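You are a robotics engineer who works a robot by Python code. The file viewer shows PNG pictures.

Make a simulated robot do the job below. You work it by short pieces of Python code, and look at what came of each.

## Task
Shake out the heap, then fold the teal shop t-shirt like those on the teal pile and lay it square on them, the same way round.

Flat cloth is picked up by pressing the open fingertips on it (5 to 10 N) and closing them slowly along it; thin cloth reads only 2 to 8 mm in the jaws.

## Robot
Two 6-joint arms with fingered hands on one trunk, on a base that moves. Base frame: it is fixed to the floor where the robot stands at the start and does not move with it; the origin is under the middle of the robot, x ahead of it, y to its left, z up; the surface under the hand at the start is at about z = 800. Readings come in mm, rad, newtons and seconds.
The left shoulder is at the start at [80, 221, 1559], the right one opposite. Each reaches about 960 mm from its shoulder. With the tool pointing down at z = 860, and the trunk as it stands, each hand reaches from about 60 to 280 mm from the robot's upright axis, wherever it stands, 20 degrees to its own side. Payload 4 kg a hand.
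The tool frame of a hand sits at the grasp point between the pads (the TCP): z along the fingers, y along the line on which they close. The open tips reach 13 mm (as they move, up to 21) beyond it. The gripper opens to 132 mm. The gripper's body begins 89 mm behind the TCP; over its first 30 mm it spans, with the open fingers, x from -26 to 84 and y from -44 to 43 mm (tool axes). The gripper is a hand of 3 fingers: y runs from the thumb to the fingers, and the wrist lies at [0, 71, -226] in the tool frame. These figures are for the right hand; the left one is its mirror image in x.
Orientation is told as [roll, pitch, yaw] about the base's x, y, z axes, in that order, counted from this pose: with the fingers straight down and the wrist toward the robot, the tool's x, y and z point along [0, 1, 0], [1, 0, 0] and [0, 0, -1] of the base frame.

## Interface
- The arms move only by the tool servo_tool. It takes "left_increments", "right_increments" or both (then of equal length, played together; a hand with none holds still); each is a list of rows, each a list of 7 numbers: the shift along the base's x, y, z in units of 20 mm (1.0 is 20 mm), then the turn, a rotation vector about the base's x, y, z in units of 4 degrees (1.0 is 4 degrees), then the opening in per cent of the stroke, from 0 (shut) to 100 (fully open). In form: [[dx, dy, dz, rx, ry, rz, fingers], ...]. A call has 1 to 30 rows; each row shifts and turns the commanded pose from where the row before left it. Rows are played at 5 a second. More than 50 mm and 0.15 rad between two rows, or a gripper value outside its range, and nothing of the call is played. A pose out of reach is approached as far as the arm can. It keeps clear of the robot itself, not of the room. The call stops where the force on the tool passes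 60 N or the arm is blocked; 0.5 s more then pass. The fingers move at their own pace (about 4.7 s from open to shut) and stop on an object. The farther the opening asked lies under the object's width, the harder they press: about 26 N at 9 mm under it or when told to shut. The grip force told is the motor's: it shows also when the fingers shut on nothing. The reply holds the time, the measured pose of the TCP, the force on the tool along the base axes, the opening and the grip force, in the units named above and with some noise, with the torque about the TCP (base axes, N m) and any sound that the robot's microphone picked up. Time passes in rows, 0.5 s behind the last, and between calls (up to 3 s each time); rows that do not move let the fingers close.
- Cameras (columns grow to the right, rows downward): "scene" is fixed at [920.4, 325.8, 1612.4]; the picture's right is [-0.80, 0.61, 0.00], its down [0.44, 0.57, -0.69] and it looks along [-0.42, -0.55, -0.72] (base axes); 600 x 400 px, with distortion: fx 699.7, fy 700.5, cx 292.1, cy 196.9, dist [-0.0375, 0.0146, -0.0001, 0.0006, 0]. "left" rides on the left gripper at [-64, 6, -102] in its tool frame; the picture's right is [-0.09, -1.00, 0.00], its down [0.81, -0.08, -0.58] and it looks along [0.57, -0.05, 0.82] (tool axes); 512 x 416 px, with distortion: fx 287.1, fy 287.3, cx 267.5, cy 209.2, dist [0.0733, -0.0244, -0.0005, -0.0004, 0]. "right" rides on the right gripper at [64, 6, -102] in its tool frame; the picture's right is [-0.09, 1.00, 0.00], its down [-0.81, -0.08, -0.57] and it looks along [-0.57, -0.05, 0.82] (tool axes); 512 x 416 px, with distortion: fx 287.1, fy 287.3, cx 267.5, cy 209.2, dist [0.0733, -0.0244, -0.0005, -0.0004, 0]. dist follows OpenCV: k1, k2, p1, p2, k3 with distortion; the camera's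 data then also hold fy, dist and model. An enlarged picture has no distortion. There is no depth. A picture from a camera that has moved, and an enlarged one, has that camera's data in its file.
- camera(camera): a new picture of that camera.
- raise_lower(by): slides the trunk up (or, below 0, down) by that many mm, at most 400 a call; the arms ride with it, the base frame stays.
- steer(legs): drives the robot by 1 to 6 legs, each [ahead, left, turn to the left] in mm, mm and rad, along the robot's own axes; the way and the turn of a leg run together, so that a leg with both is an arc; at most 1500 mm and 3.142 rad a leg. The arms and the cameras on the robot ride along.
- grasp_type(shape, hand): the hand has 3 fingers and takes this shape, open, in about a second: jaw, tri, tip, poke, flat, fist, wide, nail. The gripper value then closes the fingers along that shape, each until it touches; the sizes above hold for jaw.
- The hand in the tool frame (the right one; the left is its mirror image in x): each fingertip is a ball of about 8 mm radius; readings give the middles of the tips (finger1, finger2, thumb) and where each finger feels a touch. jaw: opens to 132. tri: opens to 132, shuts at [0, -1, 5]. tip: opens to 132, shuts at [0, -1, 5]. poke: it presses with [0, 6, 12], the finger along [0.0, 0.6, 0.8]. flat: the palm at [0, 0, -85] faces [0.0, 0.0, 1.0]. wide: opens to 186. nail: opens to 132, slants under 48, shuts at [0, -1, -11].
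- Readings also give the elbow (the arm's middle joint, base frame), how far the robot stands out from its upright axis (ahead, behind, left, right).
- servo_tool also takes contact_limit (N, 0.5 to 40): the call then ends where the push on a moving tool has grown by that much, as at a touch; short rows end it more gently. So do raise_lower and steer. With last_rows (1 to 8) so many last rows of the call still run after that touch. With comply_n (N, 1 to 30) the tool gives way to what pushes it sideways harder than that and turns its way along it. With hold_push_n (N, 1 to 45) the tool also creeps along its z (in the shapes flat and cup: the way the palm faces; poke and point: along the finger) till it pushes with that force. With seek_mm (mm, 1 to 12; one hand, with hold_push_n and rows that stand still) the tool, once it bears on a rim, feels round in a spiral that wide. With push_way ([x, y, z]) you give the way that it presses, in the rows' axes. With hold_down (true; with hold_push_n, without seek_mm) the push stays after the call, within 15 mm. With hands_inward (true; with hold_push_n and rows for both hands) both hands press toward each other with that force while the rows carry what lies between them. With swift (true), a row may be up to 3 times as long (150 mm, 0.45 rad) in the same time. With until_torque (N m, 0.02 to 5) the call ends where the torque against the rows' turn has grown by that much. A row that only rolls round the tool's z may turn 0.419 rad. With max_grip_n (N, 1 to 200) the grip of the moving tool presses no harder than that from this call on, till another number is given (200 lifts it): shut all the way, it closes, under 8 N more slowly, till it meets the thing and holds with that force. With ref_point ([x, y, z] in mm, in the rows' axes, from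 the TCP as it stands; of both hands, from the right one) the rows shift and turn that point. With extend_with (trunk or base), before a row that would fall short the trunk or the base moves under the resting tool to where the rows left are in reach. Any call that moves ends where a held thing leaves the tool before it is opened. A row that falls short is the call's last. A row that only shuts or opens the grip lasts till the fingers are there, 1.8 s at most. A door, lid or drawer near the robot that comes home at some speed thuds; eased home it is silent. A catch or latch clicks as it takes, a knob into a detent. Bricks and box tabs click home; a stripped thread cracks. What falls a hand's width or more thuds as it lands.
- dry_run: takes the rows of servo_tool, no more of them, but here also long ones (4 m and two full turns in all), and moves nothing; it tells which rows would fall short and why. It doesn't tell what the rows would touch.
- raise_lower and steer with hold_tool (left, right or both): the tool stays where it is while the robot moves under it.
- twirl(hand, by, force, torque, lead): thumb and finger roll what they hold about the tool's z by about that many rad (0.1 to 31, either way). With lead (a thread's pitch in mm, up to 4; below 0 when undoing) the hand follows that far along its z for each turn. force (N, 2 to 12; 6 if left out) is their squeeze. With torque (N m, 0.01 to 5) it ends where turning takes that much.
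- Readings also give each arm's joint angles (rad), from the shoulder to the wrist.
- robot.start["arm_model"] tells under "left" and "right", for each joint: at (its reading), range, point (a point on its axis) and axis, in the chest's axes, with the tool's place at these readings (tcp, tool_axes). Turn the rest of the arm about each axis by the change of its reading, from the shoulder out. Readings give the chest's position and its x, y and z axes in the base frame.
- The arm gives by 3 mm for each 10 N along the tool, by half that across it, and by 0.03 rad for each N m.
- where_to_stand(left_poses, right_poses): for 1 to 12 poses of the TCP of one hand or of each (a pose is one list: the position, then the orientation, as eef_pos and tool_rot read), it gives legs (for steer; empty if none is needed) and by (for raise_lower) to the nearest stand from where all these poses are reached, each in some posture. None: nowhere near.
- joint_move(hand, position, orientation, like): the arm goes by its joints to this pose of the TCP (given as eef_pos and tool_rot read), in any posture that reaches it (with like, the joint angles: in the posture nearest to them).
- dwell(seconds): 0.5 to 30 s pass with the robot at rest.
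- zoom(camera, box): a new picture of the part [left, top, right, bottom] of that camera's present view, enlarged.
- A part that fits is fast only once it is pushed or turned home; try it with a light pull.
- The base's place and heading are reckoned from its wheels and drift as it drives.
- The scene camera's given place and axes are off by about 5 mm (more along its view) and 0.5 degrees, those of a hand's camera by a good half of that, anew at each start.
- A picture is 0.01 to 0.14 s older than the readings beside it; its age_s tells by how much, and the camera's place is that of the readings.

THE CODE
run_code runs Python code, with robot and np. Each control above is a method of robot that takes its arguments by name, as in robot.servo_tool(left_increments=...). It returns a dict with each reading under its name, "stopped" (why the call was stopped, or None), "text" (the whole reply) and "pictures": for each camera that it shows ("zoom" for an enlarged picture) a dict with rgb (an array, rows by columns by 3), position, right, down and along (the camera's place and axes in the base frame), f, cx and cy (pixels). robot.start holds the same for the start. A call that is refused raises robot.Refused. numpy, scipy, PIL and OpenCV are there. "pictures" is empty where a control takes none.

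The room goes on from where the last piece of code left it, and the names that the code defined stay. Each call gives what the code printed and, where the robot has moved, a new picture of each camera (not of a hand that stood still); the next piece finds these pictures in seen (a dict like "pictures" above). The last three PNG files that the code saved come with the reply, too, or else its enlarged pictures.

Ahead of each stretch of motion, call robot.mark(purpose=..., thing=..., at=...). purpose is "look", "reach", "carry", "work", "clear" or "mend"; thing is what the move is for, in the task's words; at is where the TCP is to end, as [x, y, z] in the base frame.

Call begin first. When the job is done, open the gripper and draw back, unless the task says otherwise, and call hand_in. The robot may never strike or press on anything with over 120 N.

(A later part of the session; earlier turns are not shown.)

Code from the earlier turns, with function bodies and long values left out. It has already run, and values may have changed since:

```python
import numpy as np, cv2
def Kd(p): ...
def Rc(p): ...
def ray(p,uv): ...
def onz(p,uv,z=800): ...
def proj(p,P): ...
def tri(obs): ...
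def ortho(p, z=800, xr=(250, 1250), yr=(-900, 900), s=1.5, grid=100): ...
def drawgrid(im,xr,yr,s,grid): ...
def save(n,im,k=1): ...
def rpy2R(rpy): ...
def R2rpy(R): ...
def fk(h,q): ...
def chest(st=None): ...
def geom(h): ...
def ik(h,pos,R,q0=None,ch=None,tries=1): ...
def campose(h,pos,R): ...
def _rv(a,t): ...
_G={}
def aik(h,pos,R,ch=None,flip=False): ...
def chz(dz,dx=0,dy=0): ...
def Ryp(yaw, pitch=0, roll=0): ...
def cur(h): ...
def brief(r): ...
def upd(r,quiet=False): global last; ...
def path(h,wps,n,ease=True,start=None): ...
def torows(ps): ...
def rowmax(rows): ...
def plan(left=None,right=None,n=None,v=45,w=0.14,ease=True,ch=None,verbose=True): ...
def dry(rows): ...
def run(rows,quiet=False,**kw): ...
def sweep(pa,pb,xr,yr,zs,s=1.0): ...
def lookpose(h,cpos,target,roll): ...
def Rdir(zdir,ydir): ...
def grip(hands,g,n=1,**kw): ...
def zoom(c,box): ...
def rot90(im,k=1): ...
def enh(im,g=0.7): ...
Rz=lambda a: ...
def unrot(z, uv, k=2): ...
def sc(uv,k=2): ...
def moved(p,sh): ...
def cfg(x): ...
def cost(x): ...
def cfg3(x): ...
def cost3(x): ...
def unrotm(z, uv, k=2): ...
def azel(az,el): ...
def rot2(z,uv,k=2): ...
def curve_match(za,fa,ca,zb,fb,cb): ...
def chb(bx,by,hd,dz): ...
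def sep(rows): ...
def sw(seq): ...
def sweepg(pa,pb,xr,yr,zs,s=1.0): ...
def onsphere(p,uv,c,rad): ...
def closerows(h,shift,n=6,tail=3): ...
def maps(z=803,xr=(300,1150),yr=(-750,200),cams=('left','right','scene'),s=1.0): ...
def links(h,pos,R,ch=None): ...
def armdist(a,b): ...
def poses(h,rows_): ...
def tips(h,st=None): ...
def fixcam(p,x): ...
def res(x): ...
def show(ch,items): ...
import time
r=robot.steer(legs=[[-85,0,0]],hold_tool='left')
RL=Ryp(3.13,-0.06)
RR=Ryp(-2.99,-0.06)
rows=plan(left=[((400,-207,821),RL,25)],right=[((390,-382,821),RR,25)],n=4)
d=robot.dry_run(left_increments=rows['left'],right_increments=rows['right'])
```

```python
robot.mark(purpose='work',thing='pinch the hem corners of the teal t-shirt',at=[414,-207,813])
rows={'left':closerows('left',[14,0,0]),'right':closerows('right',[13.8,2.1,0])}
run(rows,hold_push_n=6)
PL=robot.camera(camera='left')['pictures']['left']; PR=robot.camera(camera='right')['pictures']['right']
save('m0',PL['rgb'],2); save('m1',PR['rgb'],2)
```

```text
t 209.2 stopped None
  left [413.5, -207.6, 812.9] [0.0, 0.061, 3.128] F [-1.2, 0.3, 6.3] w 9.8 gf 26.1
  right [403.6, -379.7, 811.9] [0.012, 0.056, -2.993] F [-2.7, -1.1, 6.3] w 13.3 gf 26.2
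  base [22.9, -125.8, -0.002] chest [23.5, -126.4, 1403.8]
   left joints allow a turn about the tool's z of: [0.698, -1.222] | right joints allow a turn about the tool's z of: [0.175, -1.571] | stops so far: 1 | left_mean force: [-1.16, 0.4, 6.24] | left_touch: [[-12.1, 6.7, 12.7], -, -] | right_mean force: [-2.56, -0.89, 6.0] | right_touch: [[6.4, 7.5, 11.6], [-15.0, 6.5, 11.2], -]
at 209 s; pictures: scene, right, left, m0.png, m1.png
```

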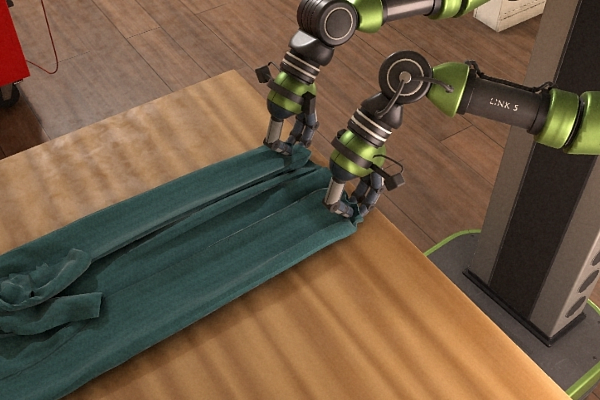

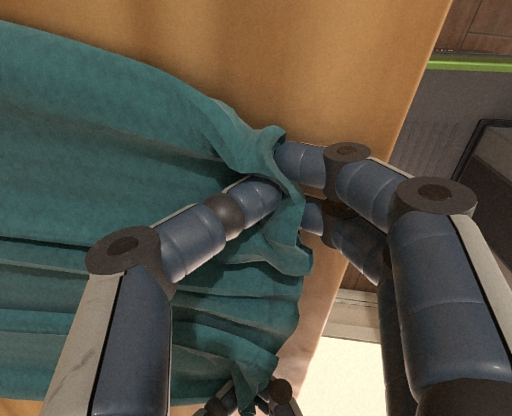

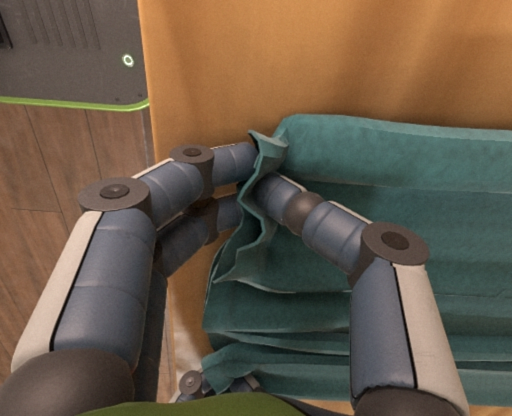

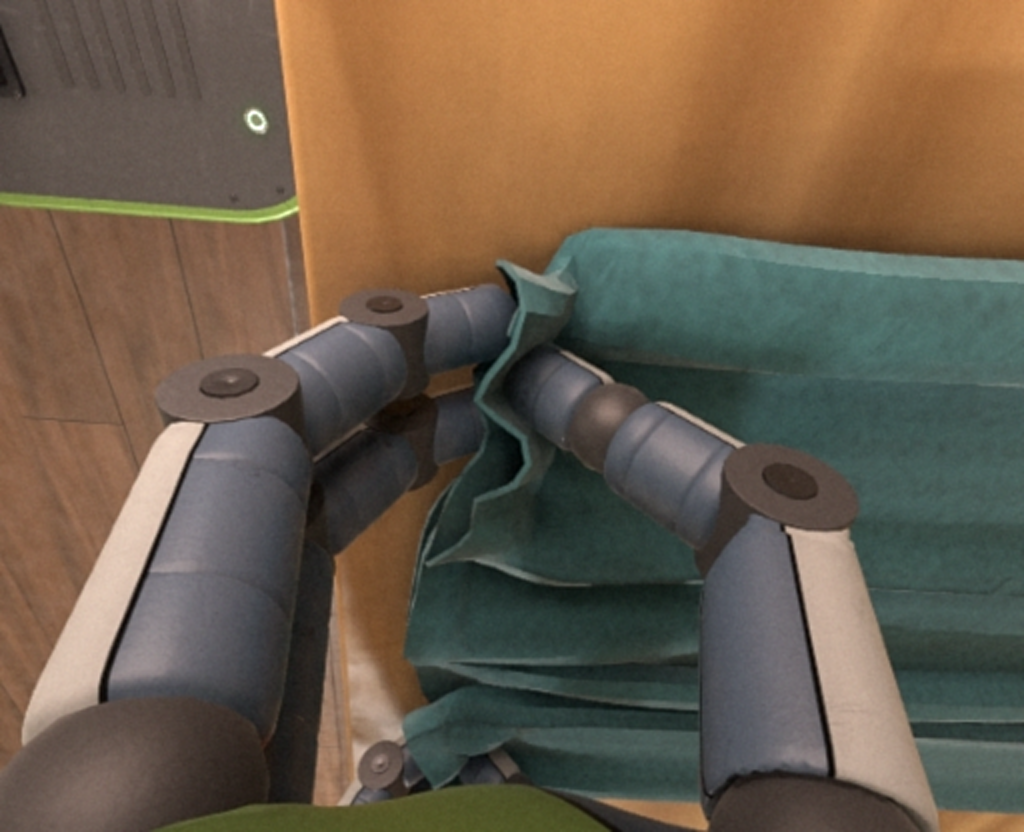

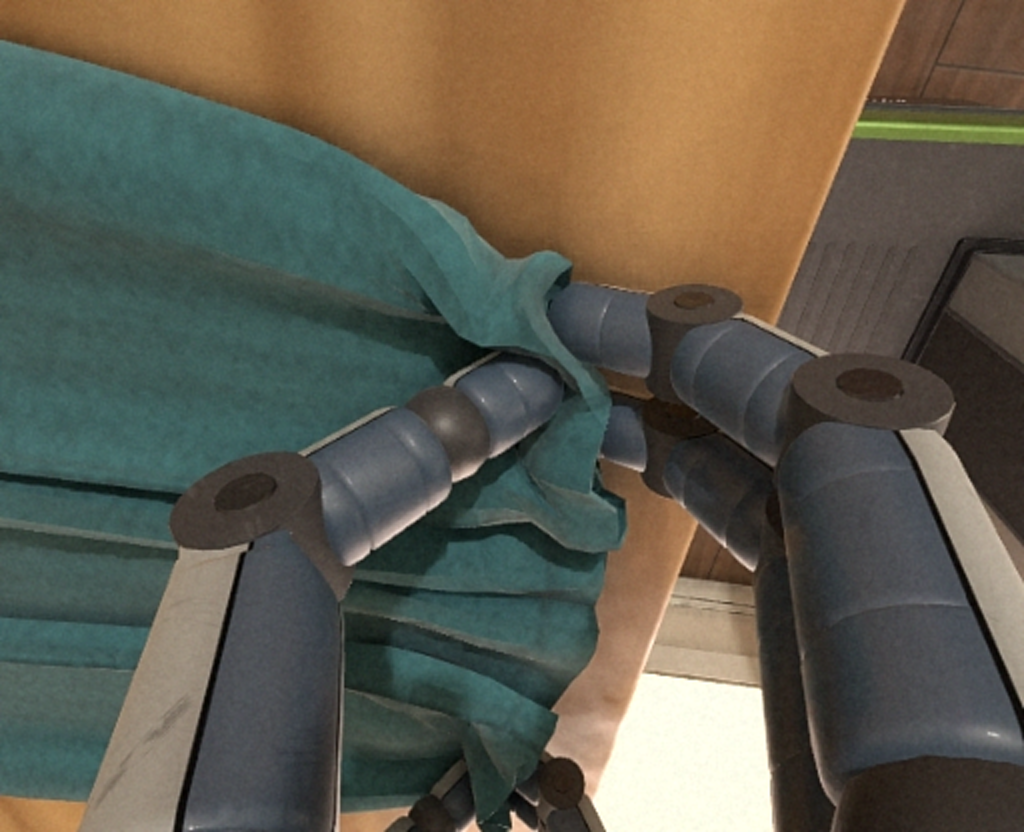

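```python
robot.mark(purpose='work',thing='fold the hem of the teal t-shirt up to the collar',at=[440,-212,890])
rows=plan(left=[((417,-208,840),RL,0),((440,-212,895),Ryp(3.14,-0.1),0)],right=[((409,-390,840),RR,0),((440,-416,895),Ryp(-3.02,-0.1),0)],n=8)
d=robot.dry_run(left_increments=rows['left'],right_increments=rows['right']); print(d['text'][:100])
if 'every row' in d['text']:
    run(rows)
    PL=robot.camera(camera='left')['pictures']['left']; PR=robot.camera(camera='right')['pictures']['right']
    save('m0',PL['rgb'],2); save('m1',PR['rgb'],2); save('m2',enh(zoom('scene',[200,60,440,280])['rgb']))
```

```text
left n 8 max [1.473e+01 1.000e-02] min margin 0.63 at 6 end 0.63
right n 8 max [1.674e+01 1.000e-02] min margin 0.29 at 0 end 0.3
every row is in reach
left fingertips at the last pose, as now bent (base frame): [[431.0, -199.0, 8
t 211.7 stopped None
  left [441.5, -211.5, 891.5] [-0.005, 0.105, -3.138] F [0.9, -0.1, -0.4] w 9.2 gf 25.9
  right [441.2, -416.1, 892.1] [0.01, 0.096, -3.014] F [-0.3, 0.5, -1.3] w 10.3 gf 25.8
  base [22.9, -125.8, -0.002] chest [25.8, -127.0, 1403.8]
   left joints allow a turn about the tool's z of: [0.524, -1.047] | right joints allow a turn about the tool's z of: [0.175, -1.396] | stops so far: 1
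at 212 s; pictures: scene, right, left, m0.png, m1.png, m2.png
```

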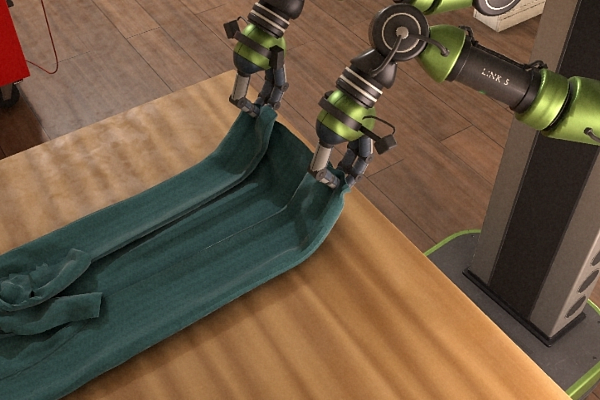

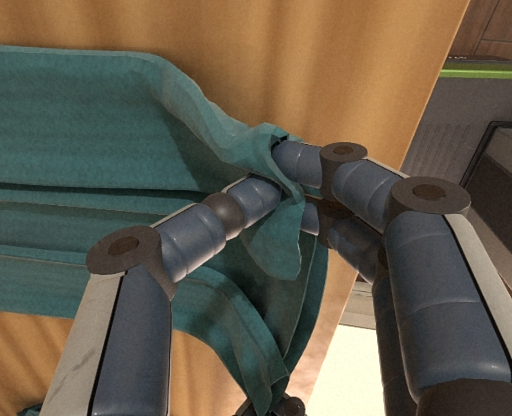

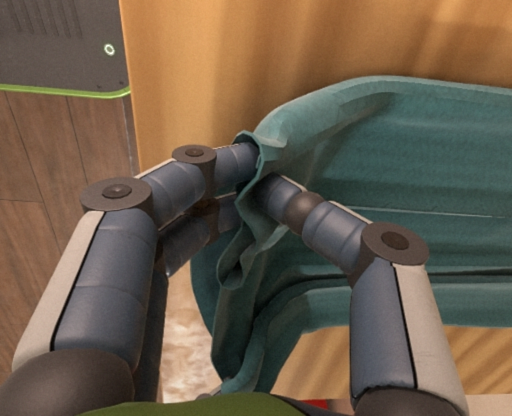

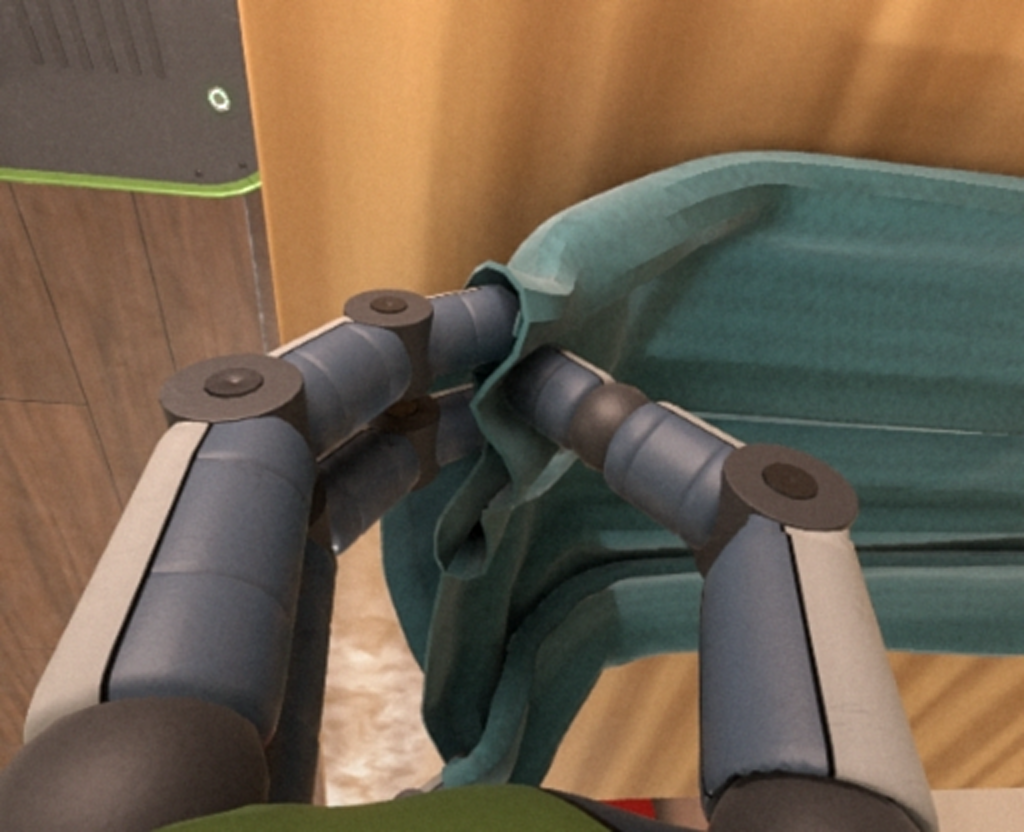

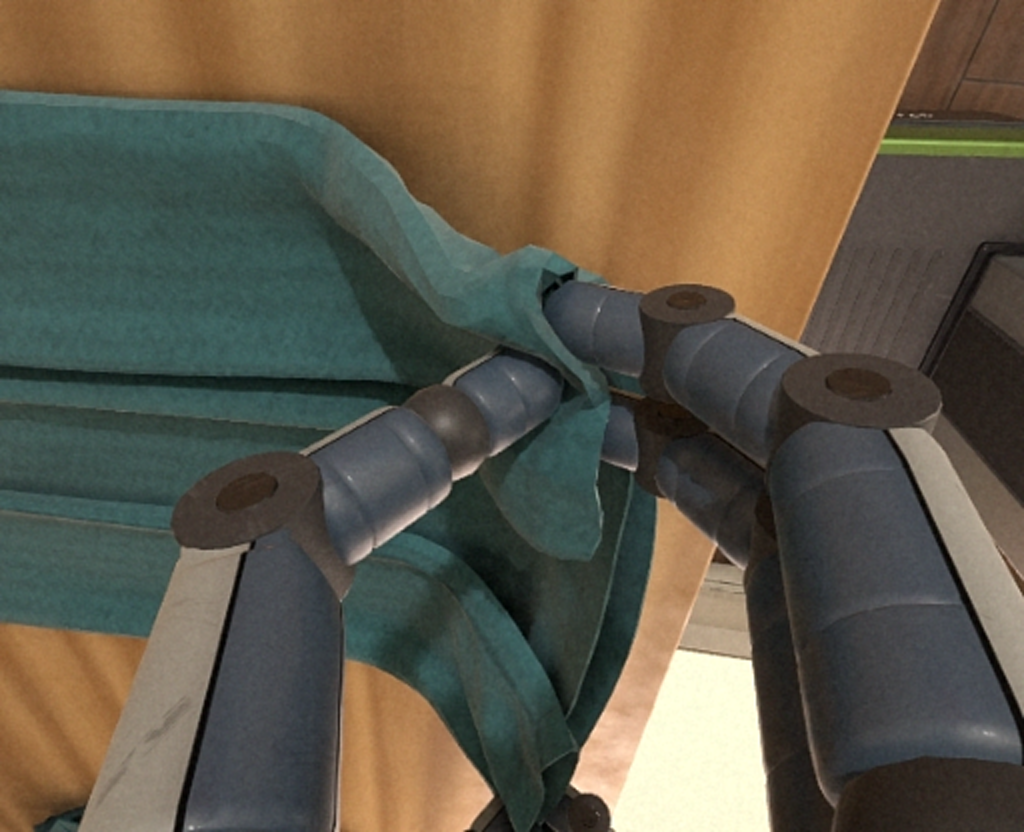

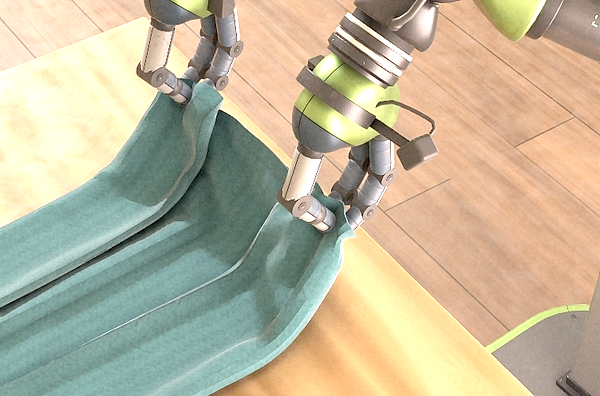

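```python
robot.mark(purpose='work',thing='fold the hem of the teal t-shirt up to the collar',at=[600,-212,1005])
RL2=Ryp(3.14,-0.2); RR2=Ryp(-3.02,-0.2)
rows=plan(left=[((515,-212,962),Ryp(3.14,-0.15),0),((600,-212,1005),RL2,0)],right=[((515,-428,962),Ryp(-3.02,-0.15),0),((600,-431,1005),RR2,0)],n=9)
d=robot.dry_run(left_increments=rows['left'],right_increments=rows['right']); print(d['text'][:300])
if 'every row' in d['text']:
    run(rows)
    P=maps(806,(400,1100),(-600,-50),s=0.8)
    save('m0',P['left']['rgb'],2); save('m1',P['right']['rgb'],2); save('m2',enh(zoom('scene',[0,40,400,400])['rgb']),2)
```

```text
left n 9 max [2.847e+01 1.000e-02] min margin 0.44 at 7 end 0.44
right n 9 max [2.857e+01 1.000e-02] min margin 0.17 at 7 end 0.17
every row is in reach
left fingertips at the last pose, as now bent (base frame): [[591.0, -200.0, 1001.0], [593.0, -224.0, 1002.0], [603.0, -212.0, 1008.0]]
right fingertips at the last pose, as now bent (base frame): [[593.0, -443.0, 1001.0], [591.0, -419.0, 1000.0], [604.0, -430.0, 1007.0]]
t 214.7 stopped None
  left [600.0, -212.5, 1005.0] [0.0, 0.199, 3.136] F [0.9, 0.0, -0.5] w 9.2 gf 26.2
  right [599.9, -430.4, 1004.2] [0.026, 0.204, -3.018] F [-0.7, 1.2, -0.4] w 10.2 gf 26.1
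  base [23.0, -125.8, -0.002] chest [27.4, -127.3, 1403.8]
   left joints allow a turn about the tool's z of: [0.349, -1.222] | right joints allow a turn about the tool's z of: [0.175, -1.222] | stops so far: 1
at 215 s; pictures: scene, right, left, m0.png, m1.png, m2.png
```

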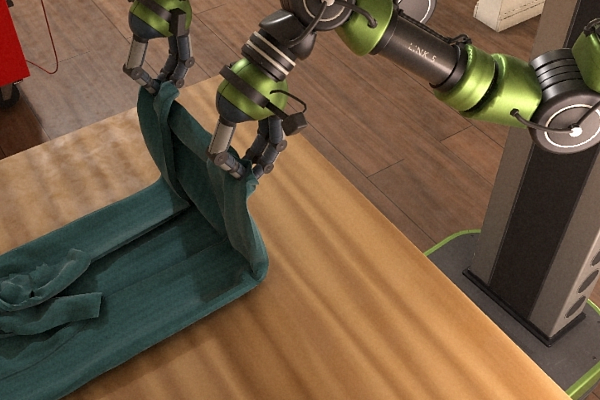

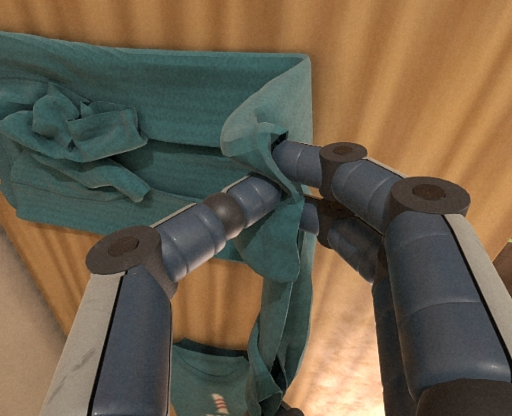

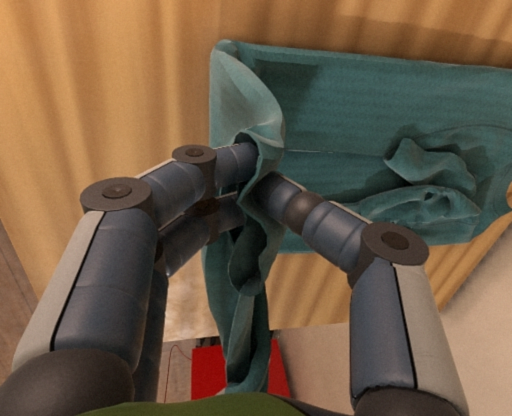

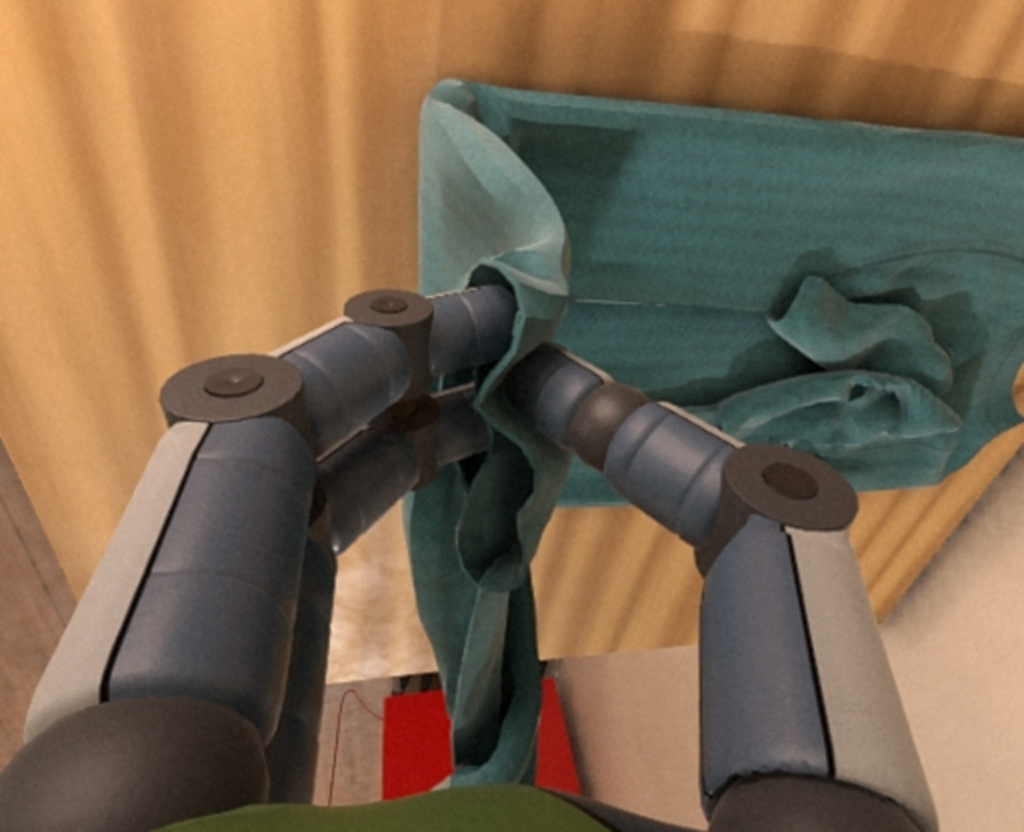

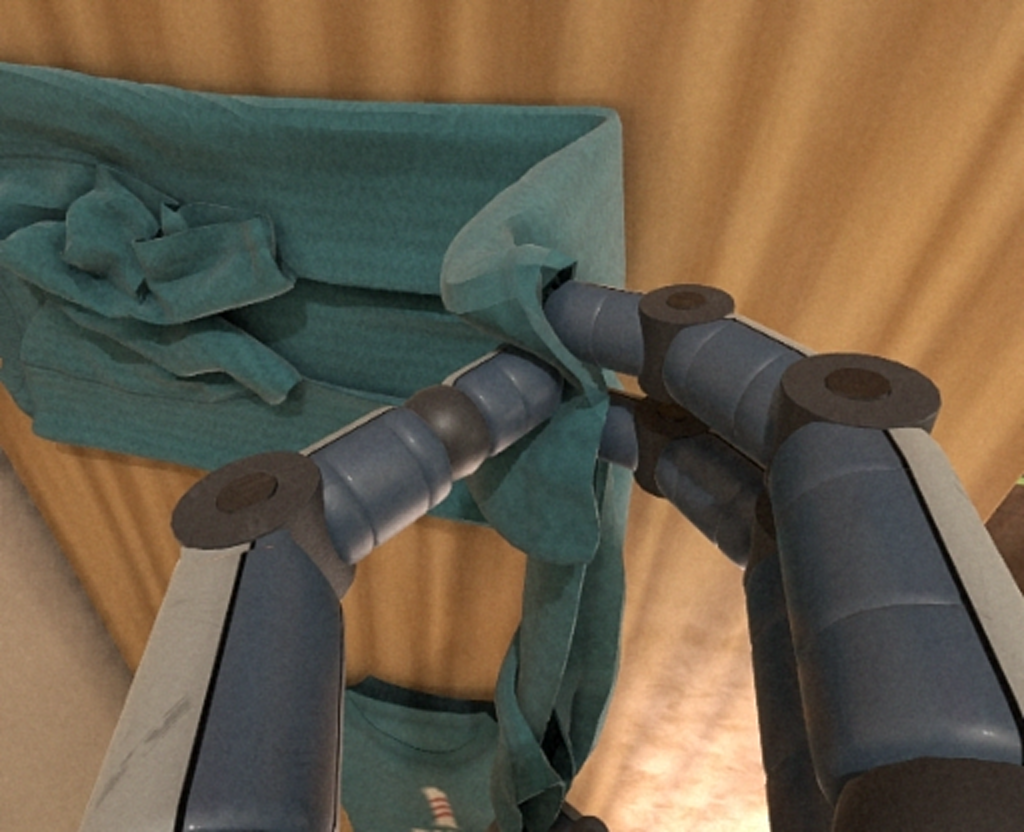

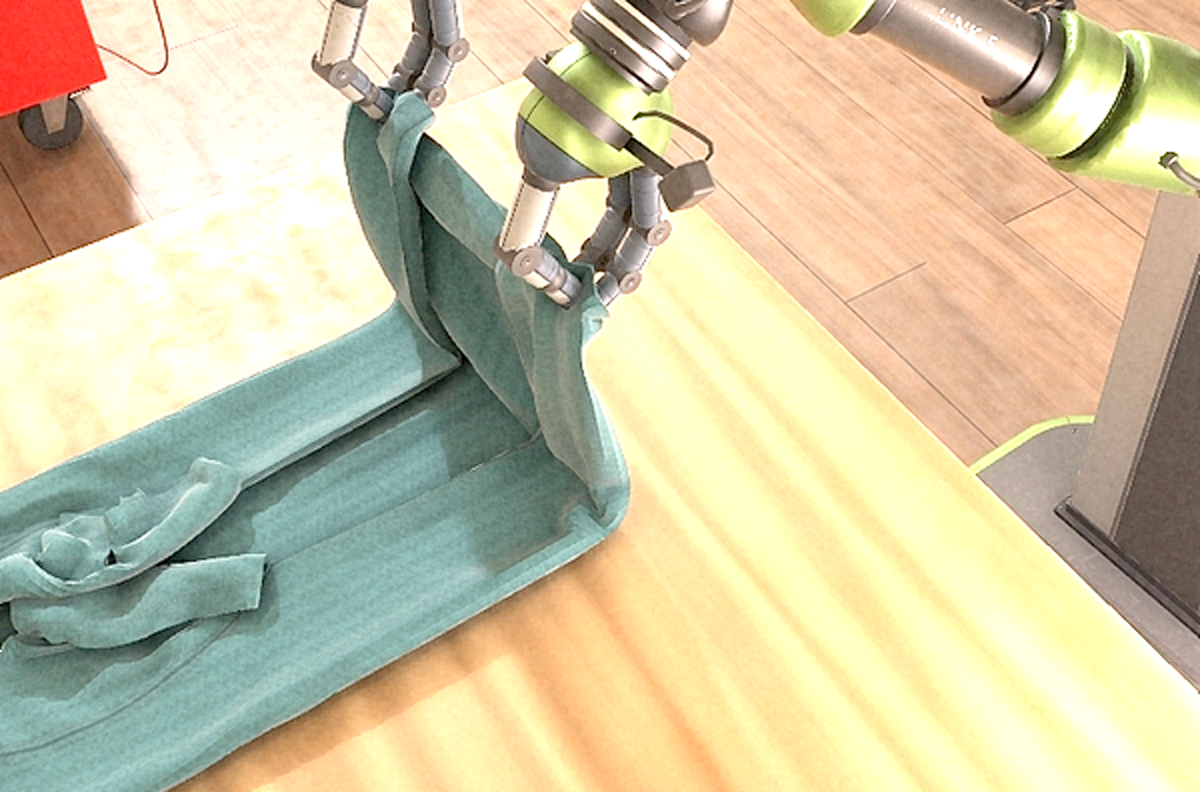

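```python
save('m0',ortho(P['left'],806,(500,1150),(-550,-100),0.7,50)); save('m1',ortho(P['right'],806,(500,1150),(-550,-100),0.7,50))
a_=np.array([0.09,-0.996,0]); l_=np.array([0.996,0.09,0]); B0=np.array([721,428,0.])
def pair(s,z,half=109): 
    c=B0+a_*s+np.array([0,0,z]); return c-l_*half,c+l_*half
import itertools
def best(s,z,ch,rolls,pitches=(0,-0.2,-0.4),yaws=(-1.48,)):
    pl,pr=pair(s,z); out=[]
    for rl,pi_l,pi_r,yw in itertools.product(rolls,pitches,pitches,yaws):
        ml,Ll=links('left',pl,Ryp(yw,pi_l,rl),ch); mr,Lr=links('right',pr,Ryp(yw,pi_r,rl),ch)
        d=armdist(Ll,Lr)[0]
        out.append((round(min(ml,mr,(d-170)/150),2),rl,pi_l,pi_r,round(ml,2),round(mr,2),d))
    return max(out)
res=[]
for bx,by,hd,dz in itertools.product((250,340),(-126,-30,60,140),(0,0.3),(-155,-50,50)):
    ch=chb(bx,by,hd,dz)
    b1=best(0,1180,ch,(0.3,0.6,0.9),(0,-0.3)); b2=best(314,850,ch,(0.3,0.6),(0,))
    res.append((min(b1[0],b2[0]),bx,by,hd,dz,b1,b2))
for r_ in sorted(res,reverse=True)[:12]: print([float(x) if not isinstance(x,tuple) else tuple(float(y) for y in x) for x in r_])
print(Ryp(-1.48,0,0.6)[:,2])
for bx,dz in ((330,-155),(360,-155),(330,-230),(360,-230)):
    ch=chb(bx,-126,0,dz)
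    print(bx,dz,[(p,round(float(aik('left',(1032,-213,815),Ryp(3.14,p),ch)[0]),2),round(float(aik('right',(1030,-431,815),Ryp(-3.02,p),ch)[0]),2)) for p in (0,0.1,0.2)])
```

```text
[-0.05, 340.0, -30.0, 0.3, 50.0, (0.29, 0.9, -0.3, 0.0, 0.39, 0.6, 214.0), (-0.05, 0.3, 0.0, 0.0, 0.21, 0.05, 163.0)]
[-0.08, 340.0, 140.0, 0.0, 50.0, (-0.01, 0.3, -0.3, 0.0, -0.01, 0.78, 184.0), (-0.08, 0.3, 0.0, 0.0, -0.04, -0.04, 158.0)]
[-0.08, 340.0, -126.0, 0.0, -50.0, (0.04, 0.9, -0.3, -0.3, 0.07, 0.04, 177.0), (-0.08, 0.3, 0.0, 0.0, 0.07, -0.08, 166.0)]
[-0.11, 250.0, -126.0, 0.3, -50.0, (0.01, 0.6, -0.3, -0.3, 0.29, 0.08, 171.0), (-0.11, 0.3, 0.0, 0.0, 0.2, -0.11, 161.0)]
[-0.16, 340.0, 60.0, 0.0, 50.0, (0.13, 0.6, -0.3, 0.0, 0.13, 0.67, 191.0), (-0.16, 0.3, 0.0, 0.0, 0.08, -0.16, 171.0)]
[-0.18, 250.0, 60.0, 0.0, -50.0, (0.0, 0.6, -0.3, 0.0, 0.05, 0.4, 170.0), (-0.18, 0.3, 0.0, 0.0, -0.09, -0.06, 143.0)]
[-0.19, 340.0, -126.0, 0.3, -50.0, (0.17, 0.9, -0.3, 0.0, 0.17, 0.35, 217.0), (-0.19, 0.6, 0.0, 0.0, -0.04, 0.3, 142.0)]
[-0.19, 250.0, -126.0, 0.0, -155.0, (-0.16, 0.9, -0.3, -0.3, 0.02, -0.16, 163.0), (-0.19, 0.6, 0.0, 0.0, -0.11, -0.13, 141.0)]
[-0.2, 250.0, -30.0, 0.3, -50.0, (0.19, 0.6, -0.3, 0.0, 0.22, 0.46, 198.0), (-0.2, 0.6, 0.0, 0.0, -0.01, 0.03, 140.0)]
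[-0.23, 340.0, 60.0, 0.3, 50.0, (0.2, 0.6, -0.3, 0.0, 0.24, 0.94, 200.0), (-0.23, 0.3, 0.0, 0.0, 0.04, 0.26, 136.0)]
[-0.28, 340.0, -30.0, 0.0, -50.0, (0.01, 0.9, -0.3, 0.0, 0.01, 0.46, 205.0), (-0.28, 0.6, 0.0, 0.0, -0.28, 0.14, 135.0)]
[-0.29, 340.0, -126.0, 0.3, 50.0, (0.11, 0.9, -0.3, -0.3, 0.43, 0.16, 186.0), (-0.29, 0.3, 0.0, 0.0, 0.32, -0.29, 183.0)]
[ 0.          0.56464247 -0.82533561]
330 -155 [(0, -0.11, 0.25), (0.1, -0.25, 0.22), (0.2, -0.42, 0.19)]
360 -155 [(0, 0.12, 0.24), (0.1, -0.02, 0.21), (0.2, -0.18, 0.19)]
330 -230 [(0, 0.24, 0.18), (0.1, 0.08, 0.17), (0.2, -0.1, 0.15)]
360 -230 [(0, 0.47, 0.18), (0.1, 0.32, 0.16), (0.2, 0.15, 0.15)]
at 215 s; pictures: m0.png, m1.png
```

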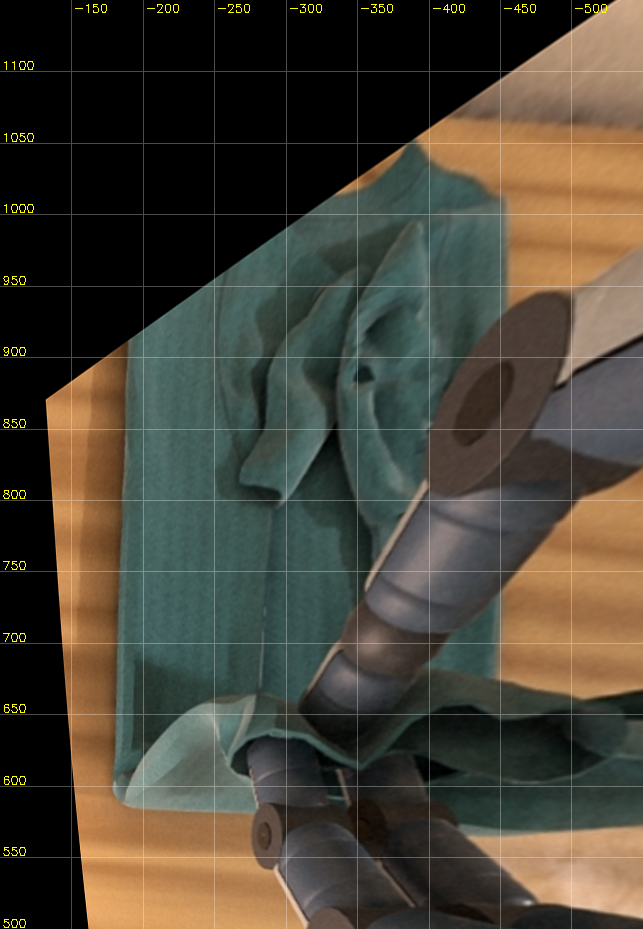

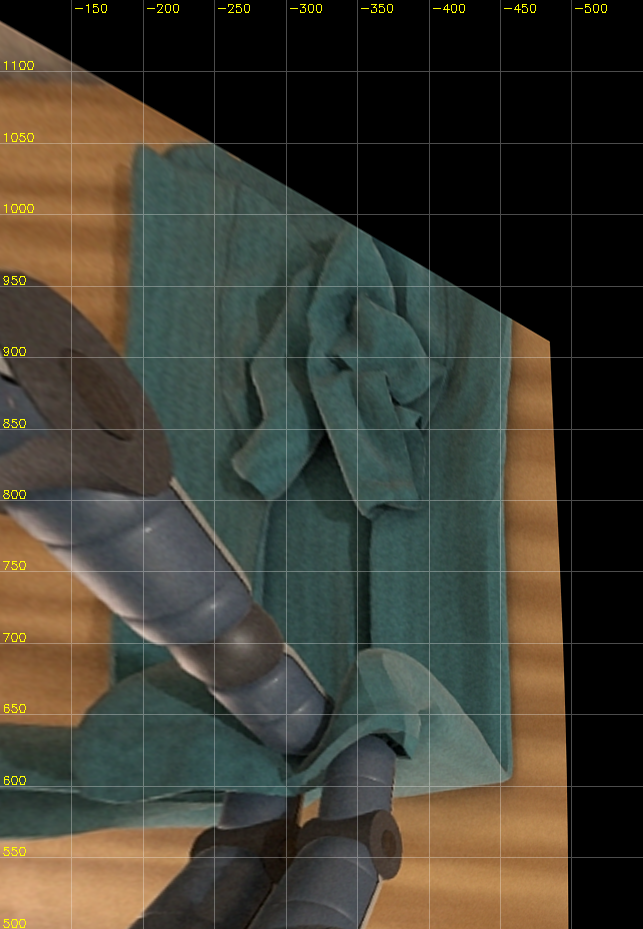

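```python
def best2(s,z,ch,rolls,pl_=(0,-0.25),pr_=(0,-0.25),yl=(-1.48,),yr=(-1.48,)):
    pl,pr=pair(s,z); out=[]
    for rl in rolls:
        LL=[(links('left',pl,Ryp(y,p,rl),ch),p,y) for p in pl_ for y in yl]
        LR=[(links('right',pr,Ryp(y,p,rl),ch),p,y) for p in pr_ for y in yr]
        for (ml,Ll),p1,y1 in LL:
            for (mr,Lr),p2,y2 in LR:
                d=armdist(Ll,Lr)[0] if min(ml,mr)>-0.1 else 0
                out.append(tuple(round(float(v),2) for v in (min(ml,mr,(d-170)/150),rl,p1,p2,ml,mr,d)))
    return max(out)
res=[]
t0=time.time()
for bx,by,hd,dz in itertools.product((220,300),(-200,-130,-60,10),(0.35,0.6,0.85),(-155,-80,0)):
    ch=chb(bx,by,hd,dz)
    b2=best2(314,850,ch,(0.2,0.45,0.7),(0,-0.2),(0,-0.2,0.15))
    b1=best2(0,1180,ch,(0.4,0.7,1.0),(0,-0.3),(0,-0.3)) if b2[0]>0 else (-1,)
    res.append((min(b1[0],b2[0]),bx,by,hd,dz,b1,b2))
for r_ in sorted(res,reverse=True)[:14]: print(r_)
print(time.time()-t0)
```

```text
(0.2, 300, -200, 0.85, 0, (0.32, 0.7, -0.3, 0.0, 0.73, 0.55, 218.0), (0.2, 0.2, -0.2, 0.15, 0.64, 0.2, 211.0))
(0.18, 300, -200, 0.6, -80, (0.29, 1.0, -0.3, 0.0, 0.48, 0.29, 217.0), (0.18, 0.7, -0.2, 0.15, 0.28, 0.18, 200.0))
(0.12, 300, -130, 0.6, 0, (0.32, 0.7, -0.3, 0.0, 0.46, 0.56, 218.0), (0.12, 0.2, -0.2, 0.15, 0.49, 0.12, 208.0))
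(0.11, 300, -60, 0.6, 0, (0.32, 0.4, -0.3, 0.0, 0.34, 0.66, 218.0), (0.11, 0.45, -0.2, 0.15, 0.27, 0.23, 186.0))
(0.11, 300, -130, 0.85, 0, (0.32, 0.7, -0.3, 0.0, 0.63, 0.9, 218.0), (0.11, 0.45, -0.2, 0.15, 0.25, 0.34, 186.0))
(0.1, 300, -200, 0.35, -155, (0.1, 0.7, -0.3, -0.3, 0.17, 0.1, 185.0), (0.13, 0.2, -0.2, 0.15, 0.31, 0.28, 189.0))
(0.09, 300, -130, 0.35, -80, (0.26, 1.0, -0.3, 0.0, 0.26, 0.29, 217.0), (0.09, 0.2, -0.2, 0.15, 0.27, 0.22, 184.0))
(0.07, 300, -60, 0.35, 0, (0.27, 1.0, -0.3, 0.0, 0.42, 0.47, 210.0), (0.07, 0.45, -0.2, 0.0, 0.16, 0.11, 181.0))
(0.07, 300, -200, 0.6, -155, (0.32, 0.7, -0.3, 0.0, 0.33, 0.4, 218.0), (0.07, 0.2, -0.2, 0.15, 0.34, 0.77, 180.0))
(0.05, 300, -200, 0.85, -80, (0.32, 0.7, -0.3, 0.0, 0.6, 0.76, 218.0), (0.05, 0.2, -0.2, 0.15, 0.54, 0.75, 178.0))
(0.04, 300, 10, 0.35, 0, (0.2, 0.7, -0.3, 0.0, 0.26, 1.0, 200.0), (0.04, 0.45, -0.2, 0.15, 0.11, 0.04, 200.0))
(0.03, 220, -130, 0.6, -80, (0.26, 0.7, -0.3, 0.0, 0.55, 0.35, 209.0), (0.03, 0.45, -0.2, 0.15, 0.32, 0.09, 175.0))
(0.03, 220, -200, 0.85, -80, (0.32, 0.7, -0.3, 0.0, 0.85, 0.38, 218.0), (0.03, 0.7, -0.2, 0.15, 0.05, 0.03, 199.0))
(0.03, 220, -200, 0.6, -80, (0.03, 0.7, -0.3, -0.3, 0.64, 0.13, 175.0), (0.05, 0.2, -0.2, 0.0, 0.51, 0.07, 177.0))
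0.9287841320037842
at 215 s; pictures: none, as the robot has not moved
```

```python
robot.mark(purpose='work',thing='fold the hem of the teal t-shirt up to the collar',at=[915,-212,1005])
r=robot.steer(legs=[[315,0,0]]); upd(r)
P=maps(806,(600,1200),(-550,-100),s=0.7)
save('m2',enh(zoom('scene',[0,100,300,400])['rgb']),2)
```

```text
t 217.2 stopped None
  left [909.0, -215.2, 1006.7] [0.0, 0.201, 3.129] F [1.1, 0.6, -0.4] w 9.2 gf 26.1
  right [908.0, -433.6, 1005.4] [0.028, 0.208, -3.023] F [0.4, 1.4, -0.5] w 10.2 gf 26.2
  base [335.8, -126.5, -0.007] chest [337.6, -127.1, 1403.8]
   stops so far: 1
at 219 s; pictures: scene, right, left, m0.png, m1.png, m2.png
```

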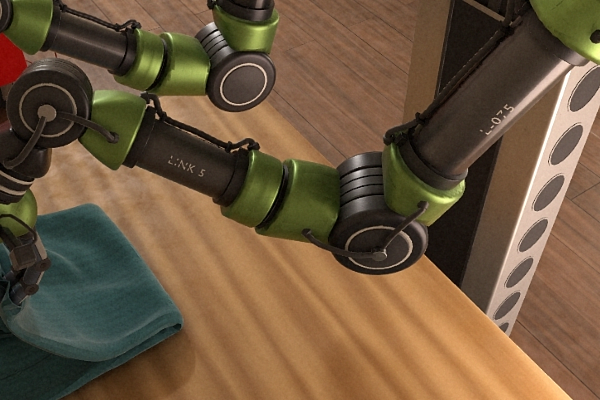

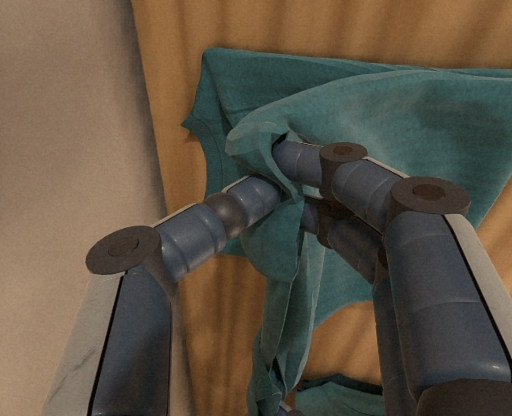

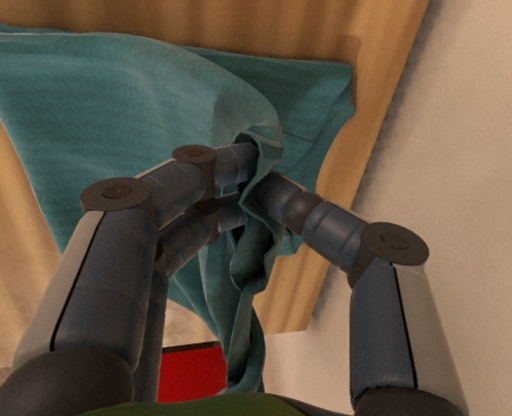

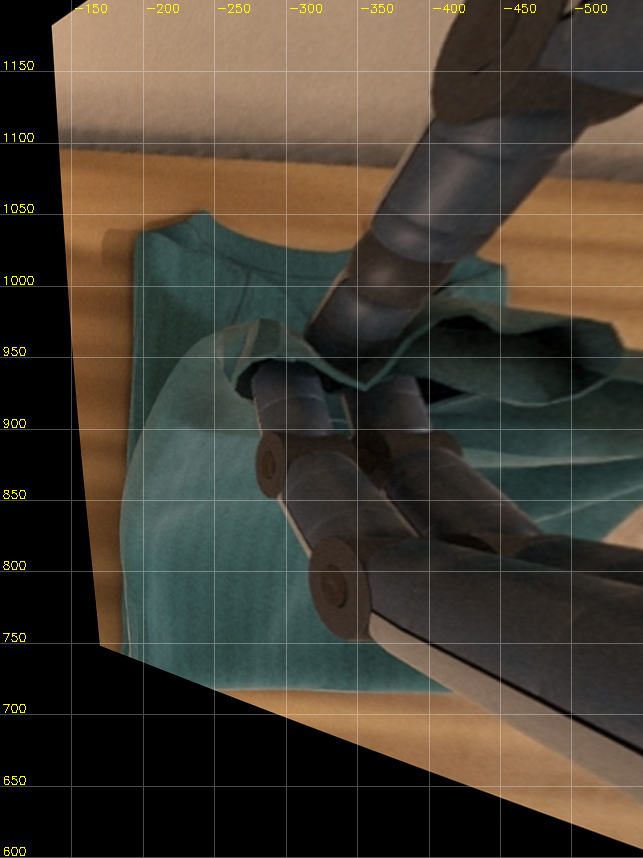

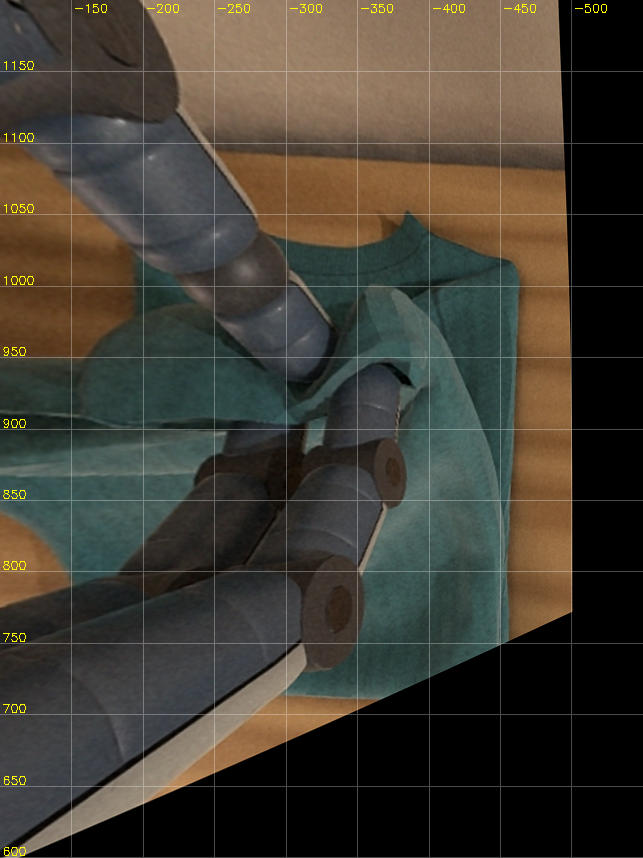

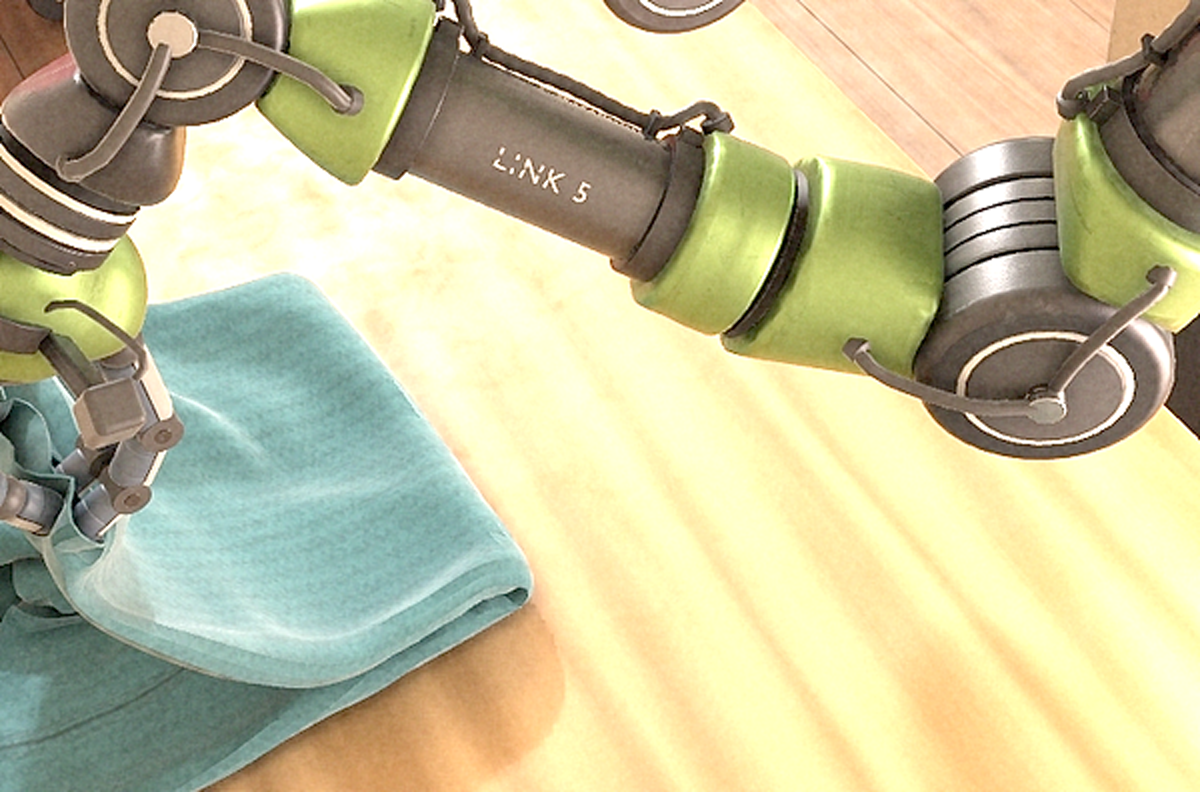

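```python
robot.mark(purpose='mend',thing='crease of the half fold of the teal t-shirt',at=[735,-214,1045])
def both(wps,yl=-214,yr=-433,yawl=3.135,yawr=-3.02):
    return dict(left=[((x,yl,z),Ryp(yawl,p),0) for x,z,p in wps],right=[((x,yr,z),Ryp(yawr,p),0) for x,z,p in wps])
rows=plan(**both([(825,1068,-0.25),(740,1088,-0.25),(685,1062,-0.2)]),v=36)
d=robot.dry_run(left_increments=rows['left'],right_increments=rows['right']); print(d['text'][:500])
```

```text
left n 10 max [3.259e+01 2.000e-02] min margin 0.21 at 8 end 0.21
right n 10 max [3.26e+01 2.00e-02] min margin -0.15 at 9 end -0.15
right hand would fall short: row 7, 8, 9 (row 7: joint 3 at its end (1 is at the shoulder); short by 31.0 mm and 0.0 rad; no clear posture reaches the last pose from here; it does with the base 0.0 mm ahead and 100.0 to the left; it does with the tool turned by [0.506, 0.07, 0.105] rad about the base axes; with extend_with the robot looks for a place from which the rows are in reach)
left fingertips at the last pose, as now bent (base frame): [[679.0, -202.0, 1056.0], [681.0, -226.0, 1057.0], [6
at 220 s; pictures: scene
```

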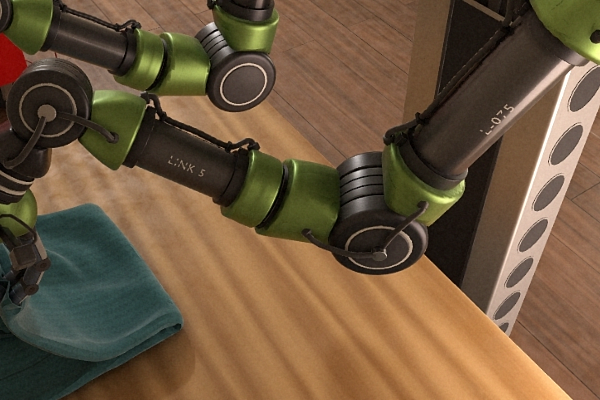

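```python
for x,z in [(820,1068),(780,1080),(740,1082),(720,1075),(700,1065),(690,1050)]:
    o=[]
    for p in (-0.25,-0.1,0,0.1):
      for rl in (0,0.2):
        ml,ql=aik('left',(x,-214,z),Ryp(3.135,p)); mr,qr=aik('right',(x,-433,z),Ryp(-3.02,p,rl))
        o.append(f"p{p} r{rl}: {ml:.2f}/{mr:.2f}")
    print(x,z,' | '.join(o))
```

```text
820 1068 p-0.25 r0: 0.41/0.16 | p-0.25 r0.2: 0.41/0.08 | p-0.1 r0: 0.30/0.12 | p-0.1 r0.2: 0.30/0.04 | p0 r0: 0.23/0.10 | p0 r0.2: 0.23/0.02 | p0.1 r0: 0.16/0.09 | p0.1 r0.2: 0.16/0.00
780 1080 p-0.25 r0: 0.34/0.03 | p-0.25 r0.2: 0.34/0.08 | p-0.1 r0: 0.22/0.10 | p-0.1 r0.2: 0.22/0.03 | p0 r0: 0.14/0.10 | p0 r0.2: 0.14/0.01 | p0.1 r0: 0.07/0.01 | p0.1 r0.2: 0.07/-0.01
740 1082 p-0.25 r0: 0.28/-0.07 | p-0.25 r0.2: 0.28/-0.01 | p-0.1 r0: 0.16/-0.01 | p-0.1 r0.2: 0.16/0.04 | p0 r0: 0.08/0.04 | p0 r0.2: 0.08/0.01 | p0.1 r0: 0.01/-0.04 | p0.1 r0.2: 0.01/-0.04
720 1075 p-0.25 r0: 0.27/-0.10 | p-0.25 r0.2: 0.27/-0.04 | p-0.1 r0: 0.15/-0.05 | p-0.1 r0.2: 0.15/0.01 | p0 r0: 0.07/-0.01 | p0 r0.2: 0.07/0.04 | p0.1 r0: 0.01/-0.03 | p0.1 r0.2: 0.01/-0.04
700 1065 p-0.25 r0: 0.26/-0.13 | p-0.25 r0.2: 0.26/-0.07 | p-0.1 r0: 0.15/-0.09 | p-0.1 r0.2: 0.15/-0.02 | p0 r0: 0.07/-0.04 | p0 r0.2: 0.07/0.02 | p0.1 r0: 0.00/-0.01 | p0.1 r0.2: 0.00/-0.03
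690 1050 p-0.25 r0: 0.28/-0.12 | p-0.25 r0.2: 0.28/-0.06 | p-0.1 r0: 0.17/-0.09 | p-0.1 r0.2: 0.17/-0.02 | p0 r0: 0.10/-0.05 | p0 r0.2: 0.10/0.02 | p0.1 r0: 0.03/0.00 | p0.1 r0.2: 0.03/0.01
at 220 s; pictures: none, as the robot has not moved
```

```python
robot.mark(purpose='work',thing='fold the hem of the teal t-shirt up to the collar',at=[992,-217,835])
rows=plan(left=[((955,-216,965),Ryp(3.135,-0.12),0),((990,-217,920),Ryp(3.135,-0.03),0)],right=[((955,-434,965),Ryp(-3.02,-0.12),0),((988,-435,920),Ryp(-3.02,-0.03),0)],n=7)
d=robot.dry_run(left_increments=rows['left'],right_increments=rows['right']); print(d['text'][:200])
if 'every row' in d['text']:
    run(rows)
    r=robot.raise_lower(by=-78); upd(r)
    P=maps(808,(650,1150),(-550,-100),s=0.6)
    save('m2',enh(zoom('scene',[0,100,300,400])['rgb']),2)
```

```text
left n 7 max [22.67  0.04] min margin 0.43 at 0 end 0.46
right n 7 max [22.42  0.04] min margin 0.17 at 0 end 0.18
every row is in reach
left fingertips at the last pose, as now bent (base frame): [[983.0, -205.0, 916.0], [985.0, -229.0, 916.0], [996.0, -217.0, 920.0]]
right fingertips at the last pose, as now ben
t 222.5 stopped None
  left [992.1, -216.6, 918.6] [0.0, 0.026, 3.136] F [0.1, 0.0, -0.2] w 9.0 gf 26.6
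  right [989.5, -435.0, 919.5] [0.004, 0.023, -3.018] F [-0.8, 0.3, -0.7] w 10.2 gf 25.8
  base [336.1, -126.5, -0.007] chest [340.8, -127.2, 1403.9]
   left joints allow a turn about the tool's z of: [0.349, -1.396] | right joints allow a turn about the tool's z of: [0.0, -1.745] | stops so far: 1
t 224.2 stopped None
  left [991.5, -216.8, 842.1] [0.0, 0.026, 3.136] F [0.1, -0.4, 0.2] w 9.0 gf 26.5
  right [989.4, -434.8, 842.4] [0.004, 0.024, -3.018] F [-0.7, 0.7, -0.5] w 10.2 gf 25.6
  base [336.1, -126.5, -0.007] chest [340.3, -127.1, 1326.3]
   stops so far: 1
at 225 s; pictures: scene, right, left, m0.png, m1.png, m2.png
```

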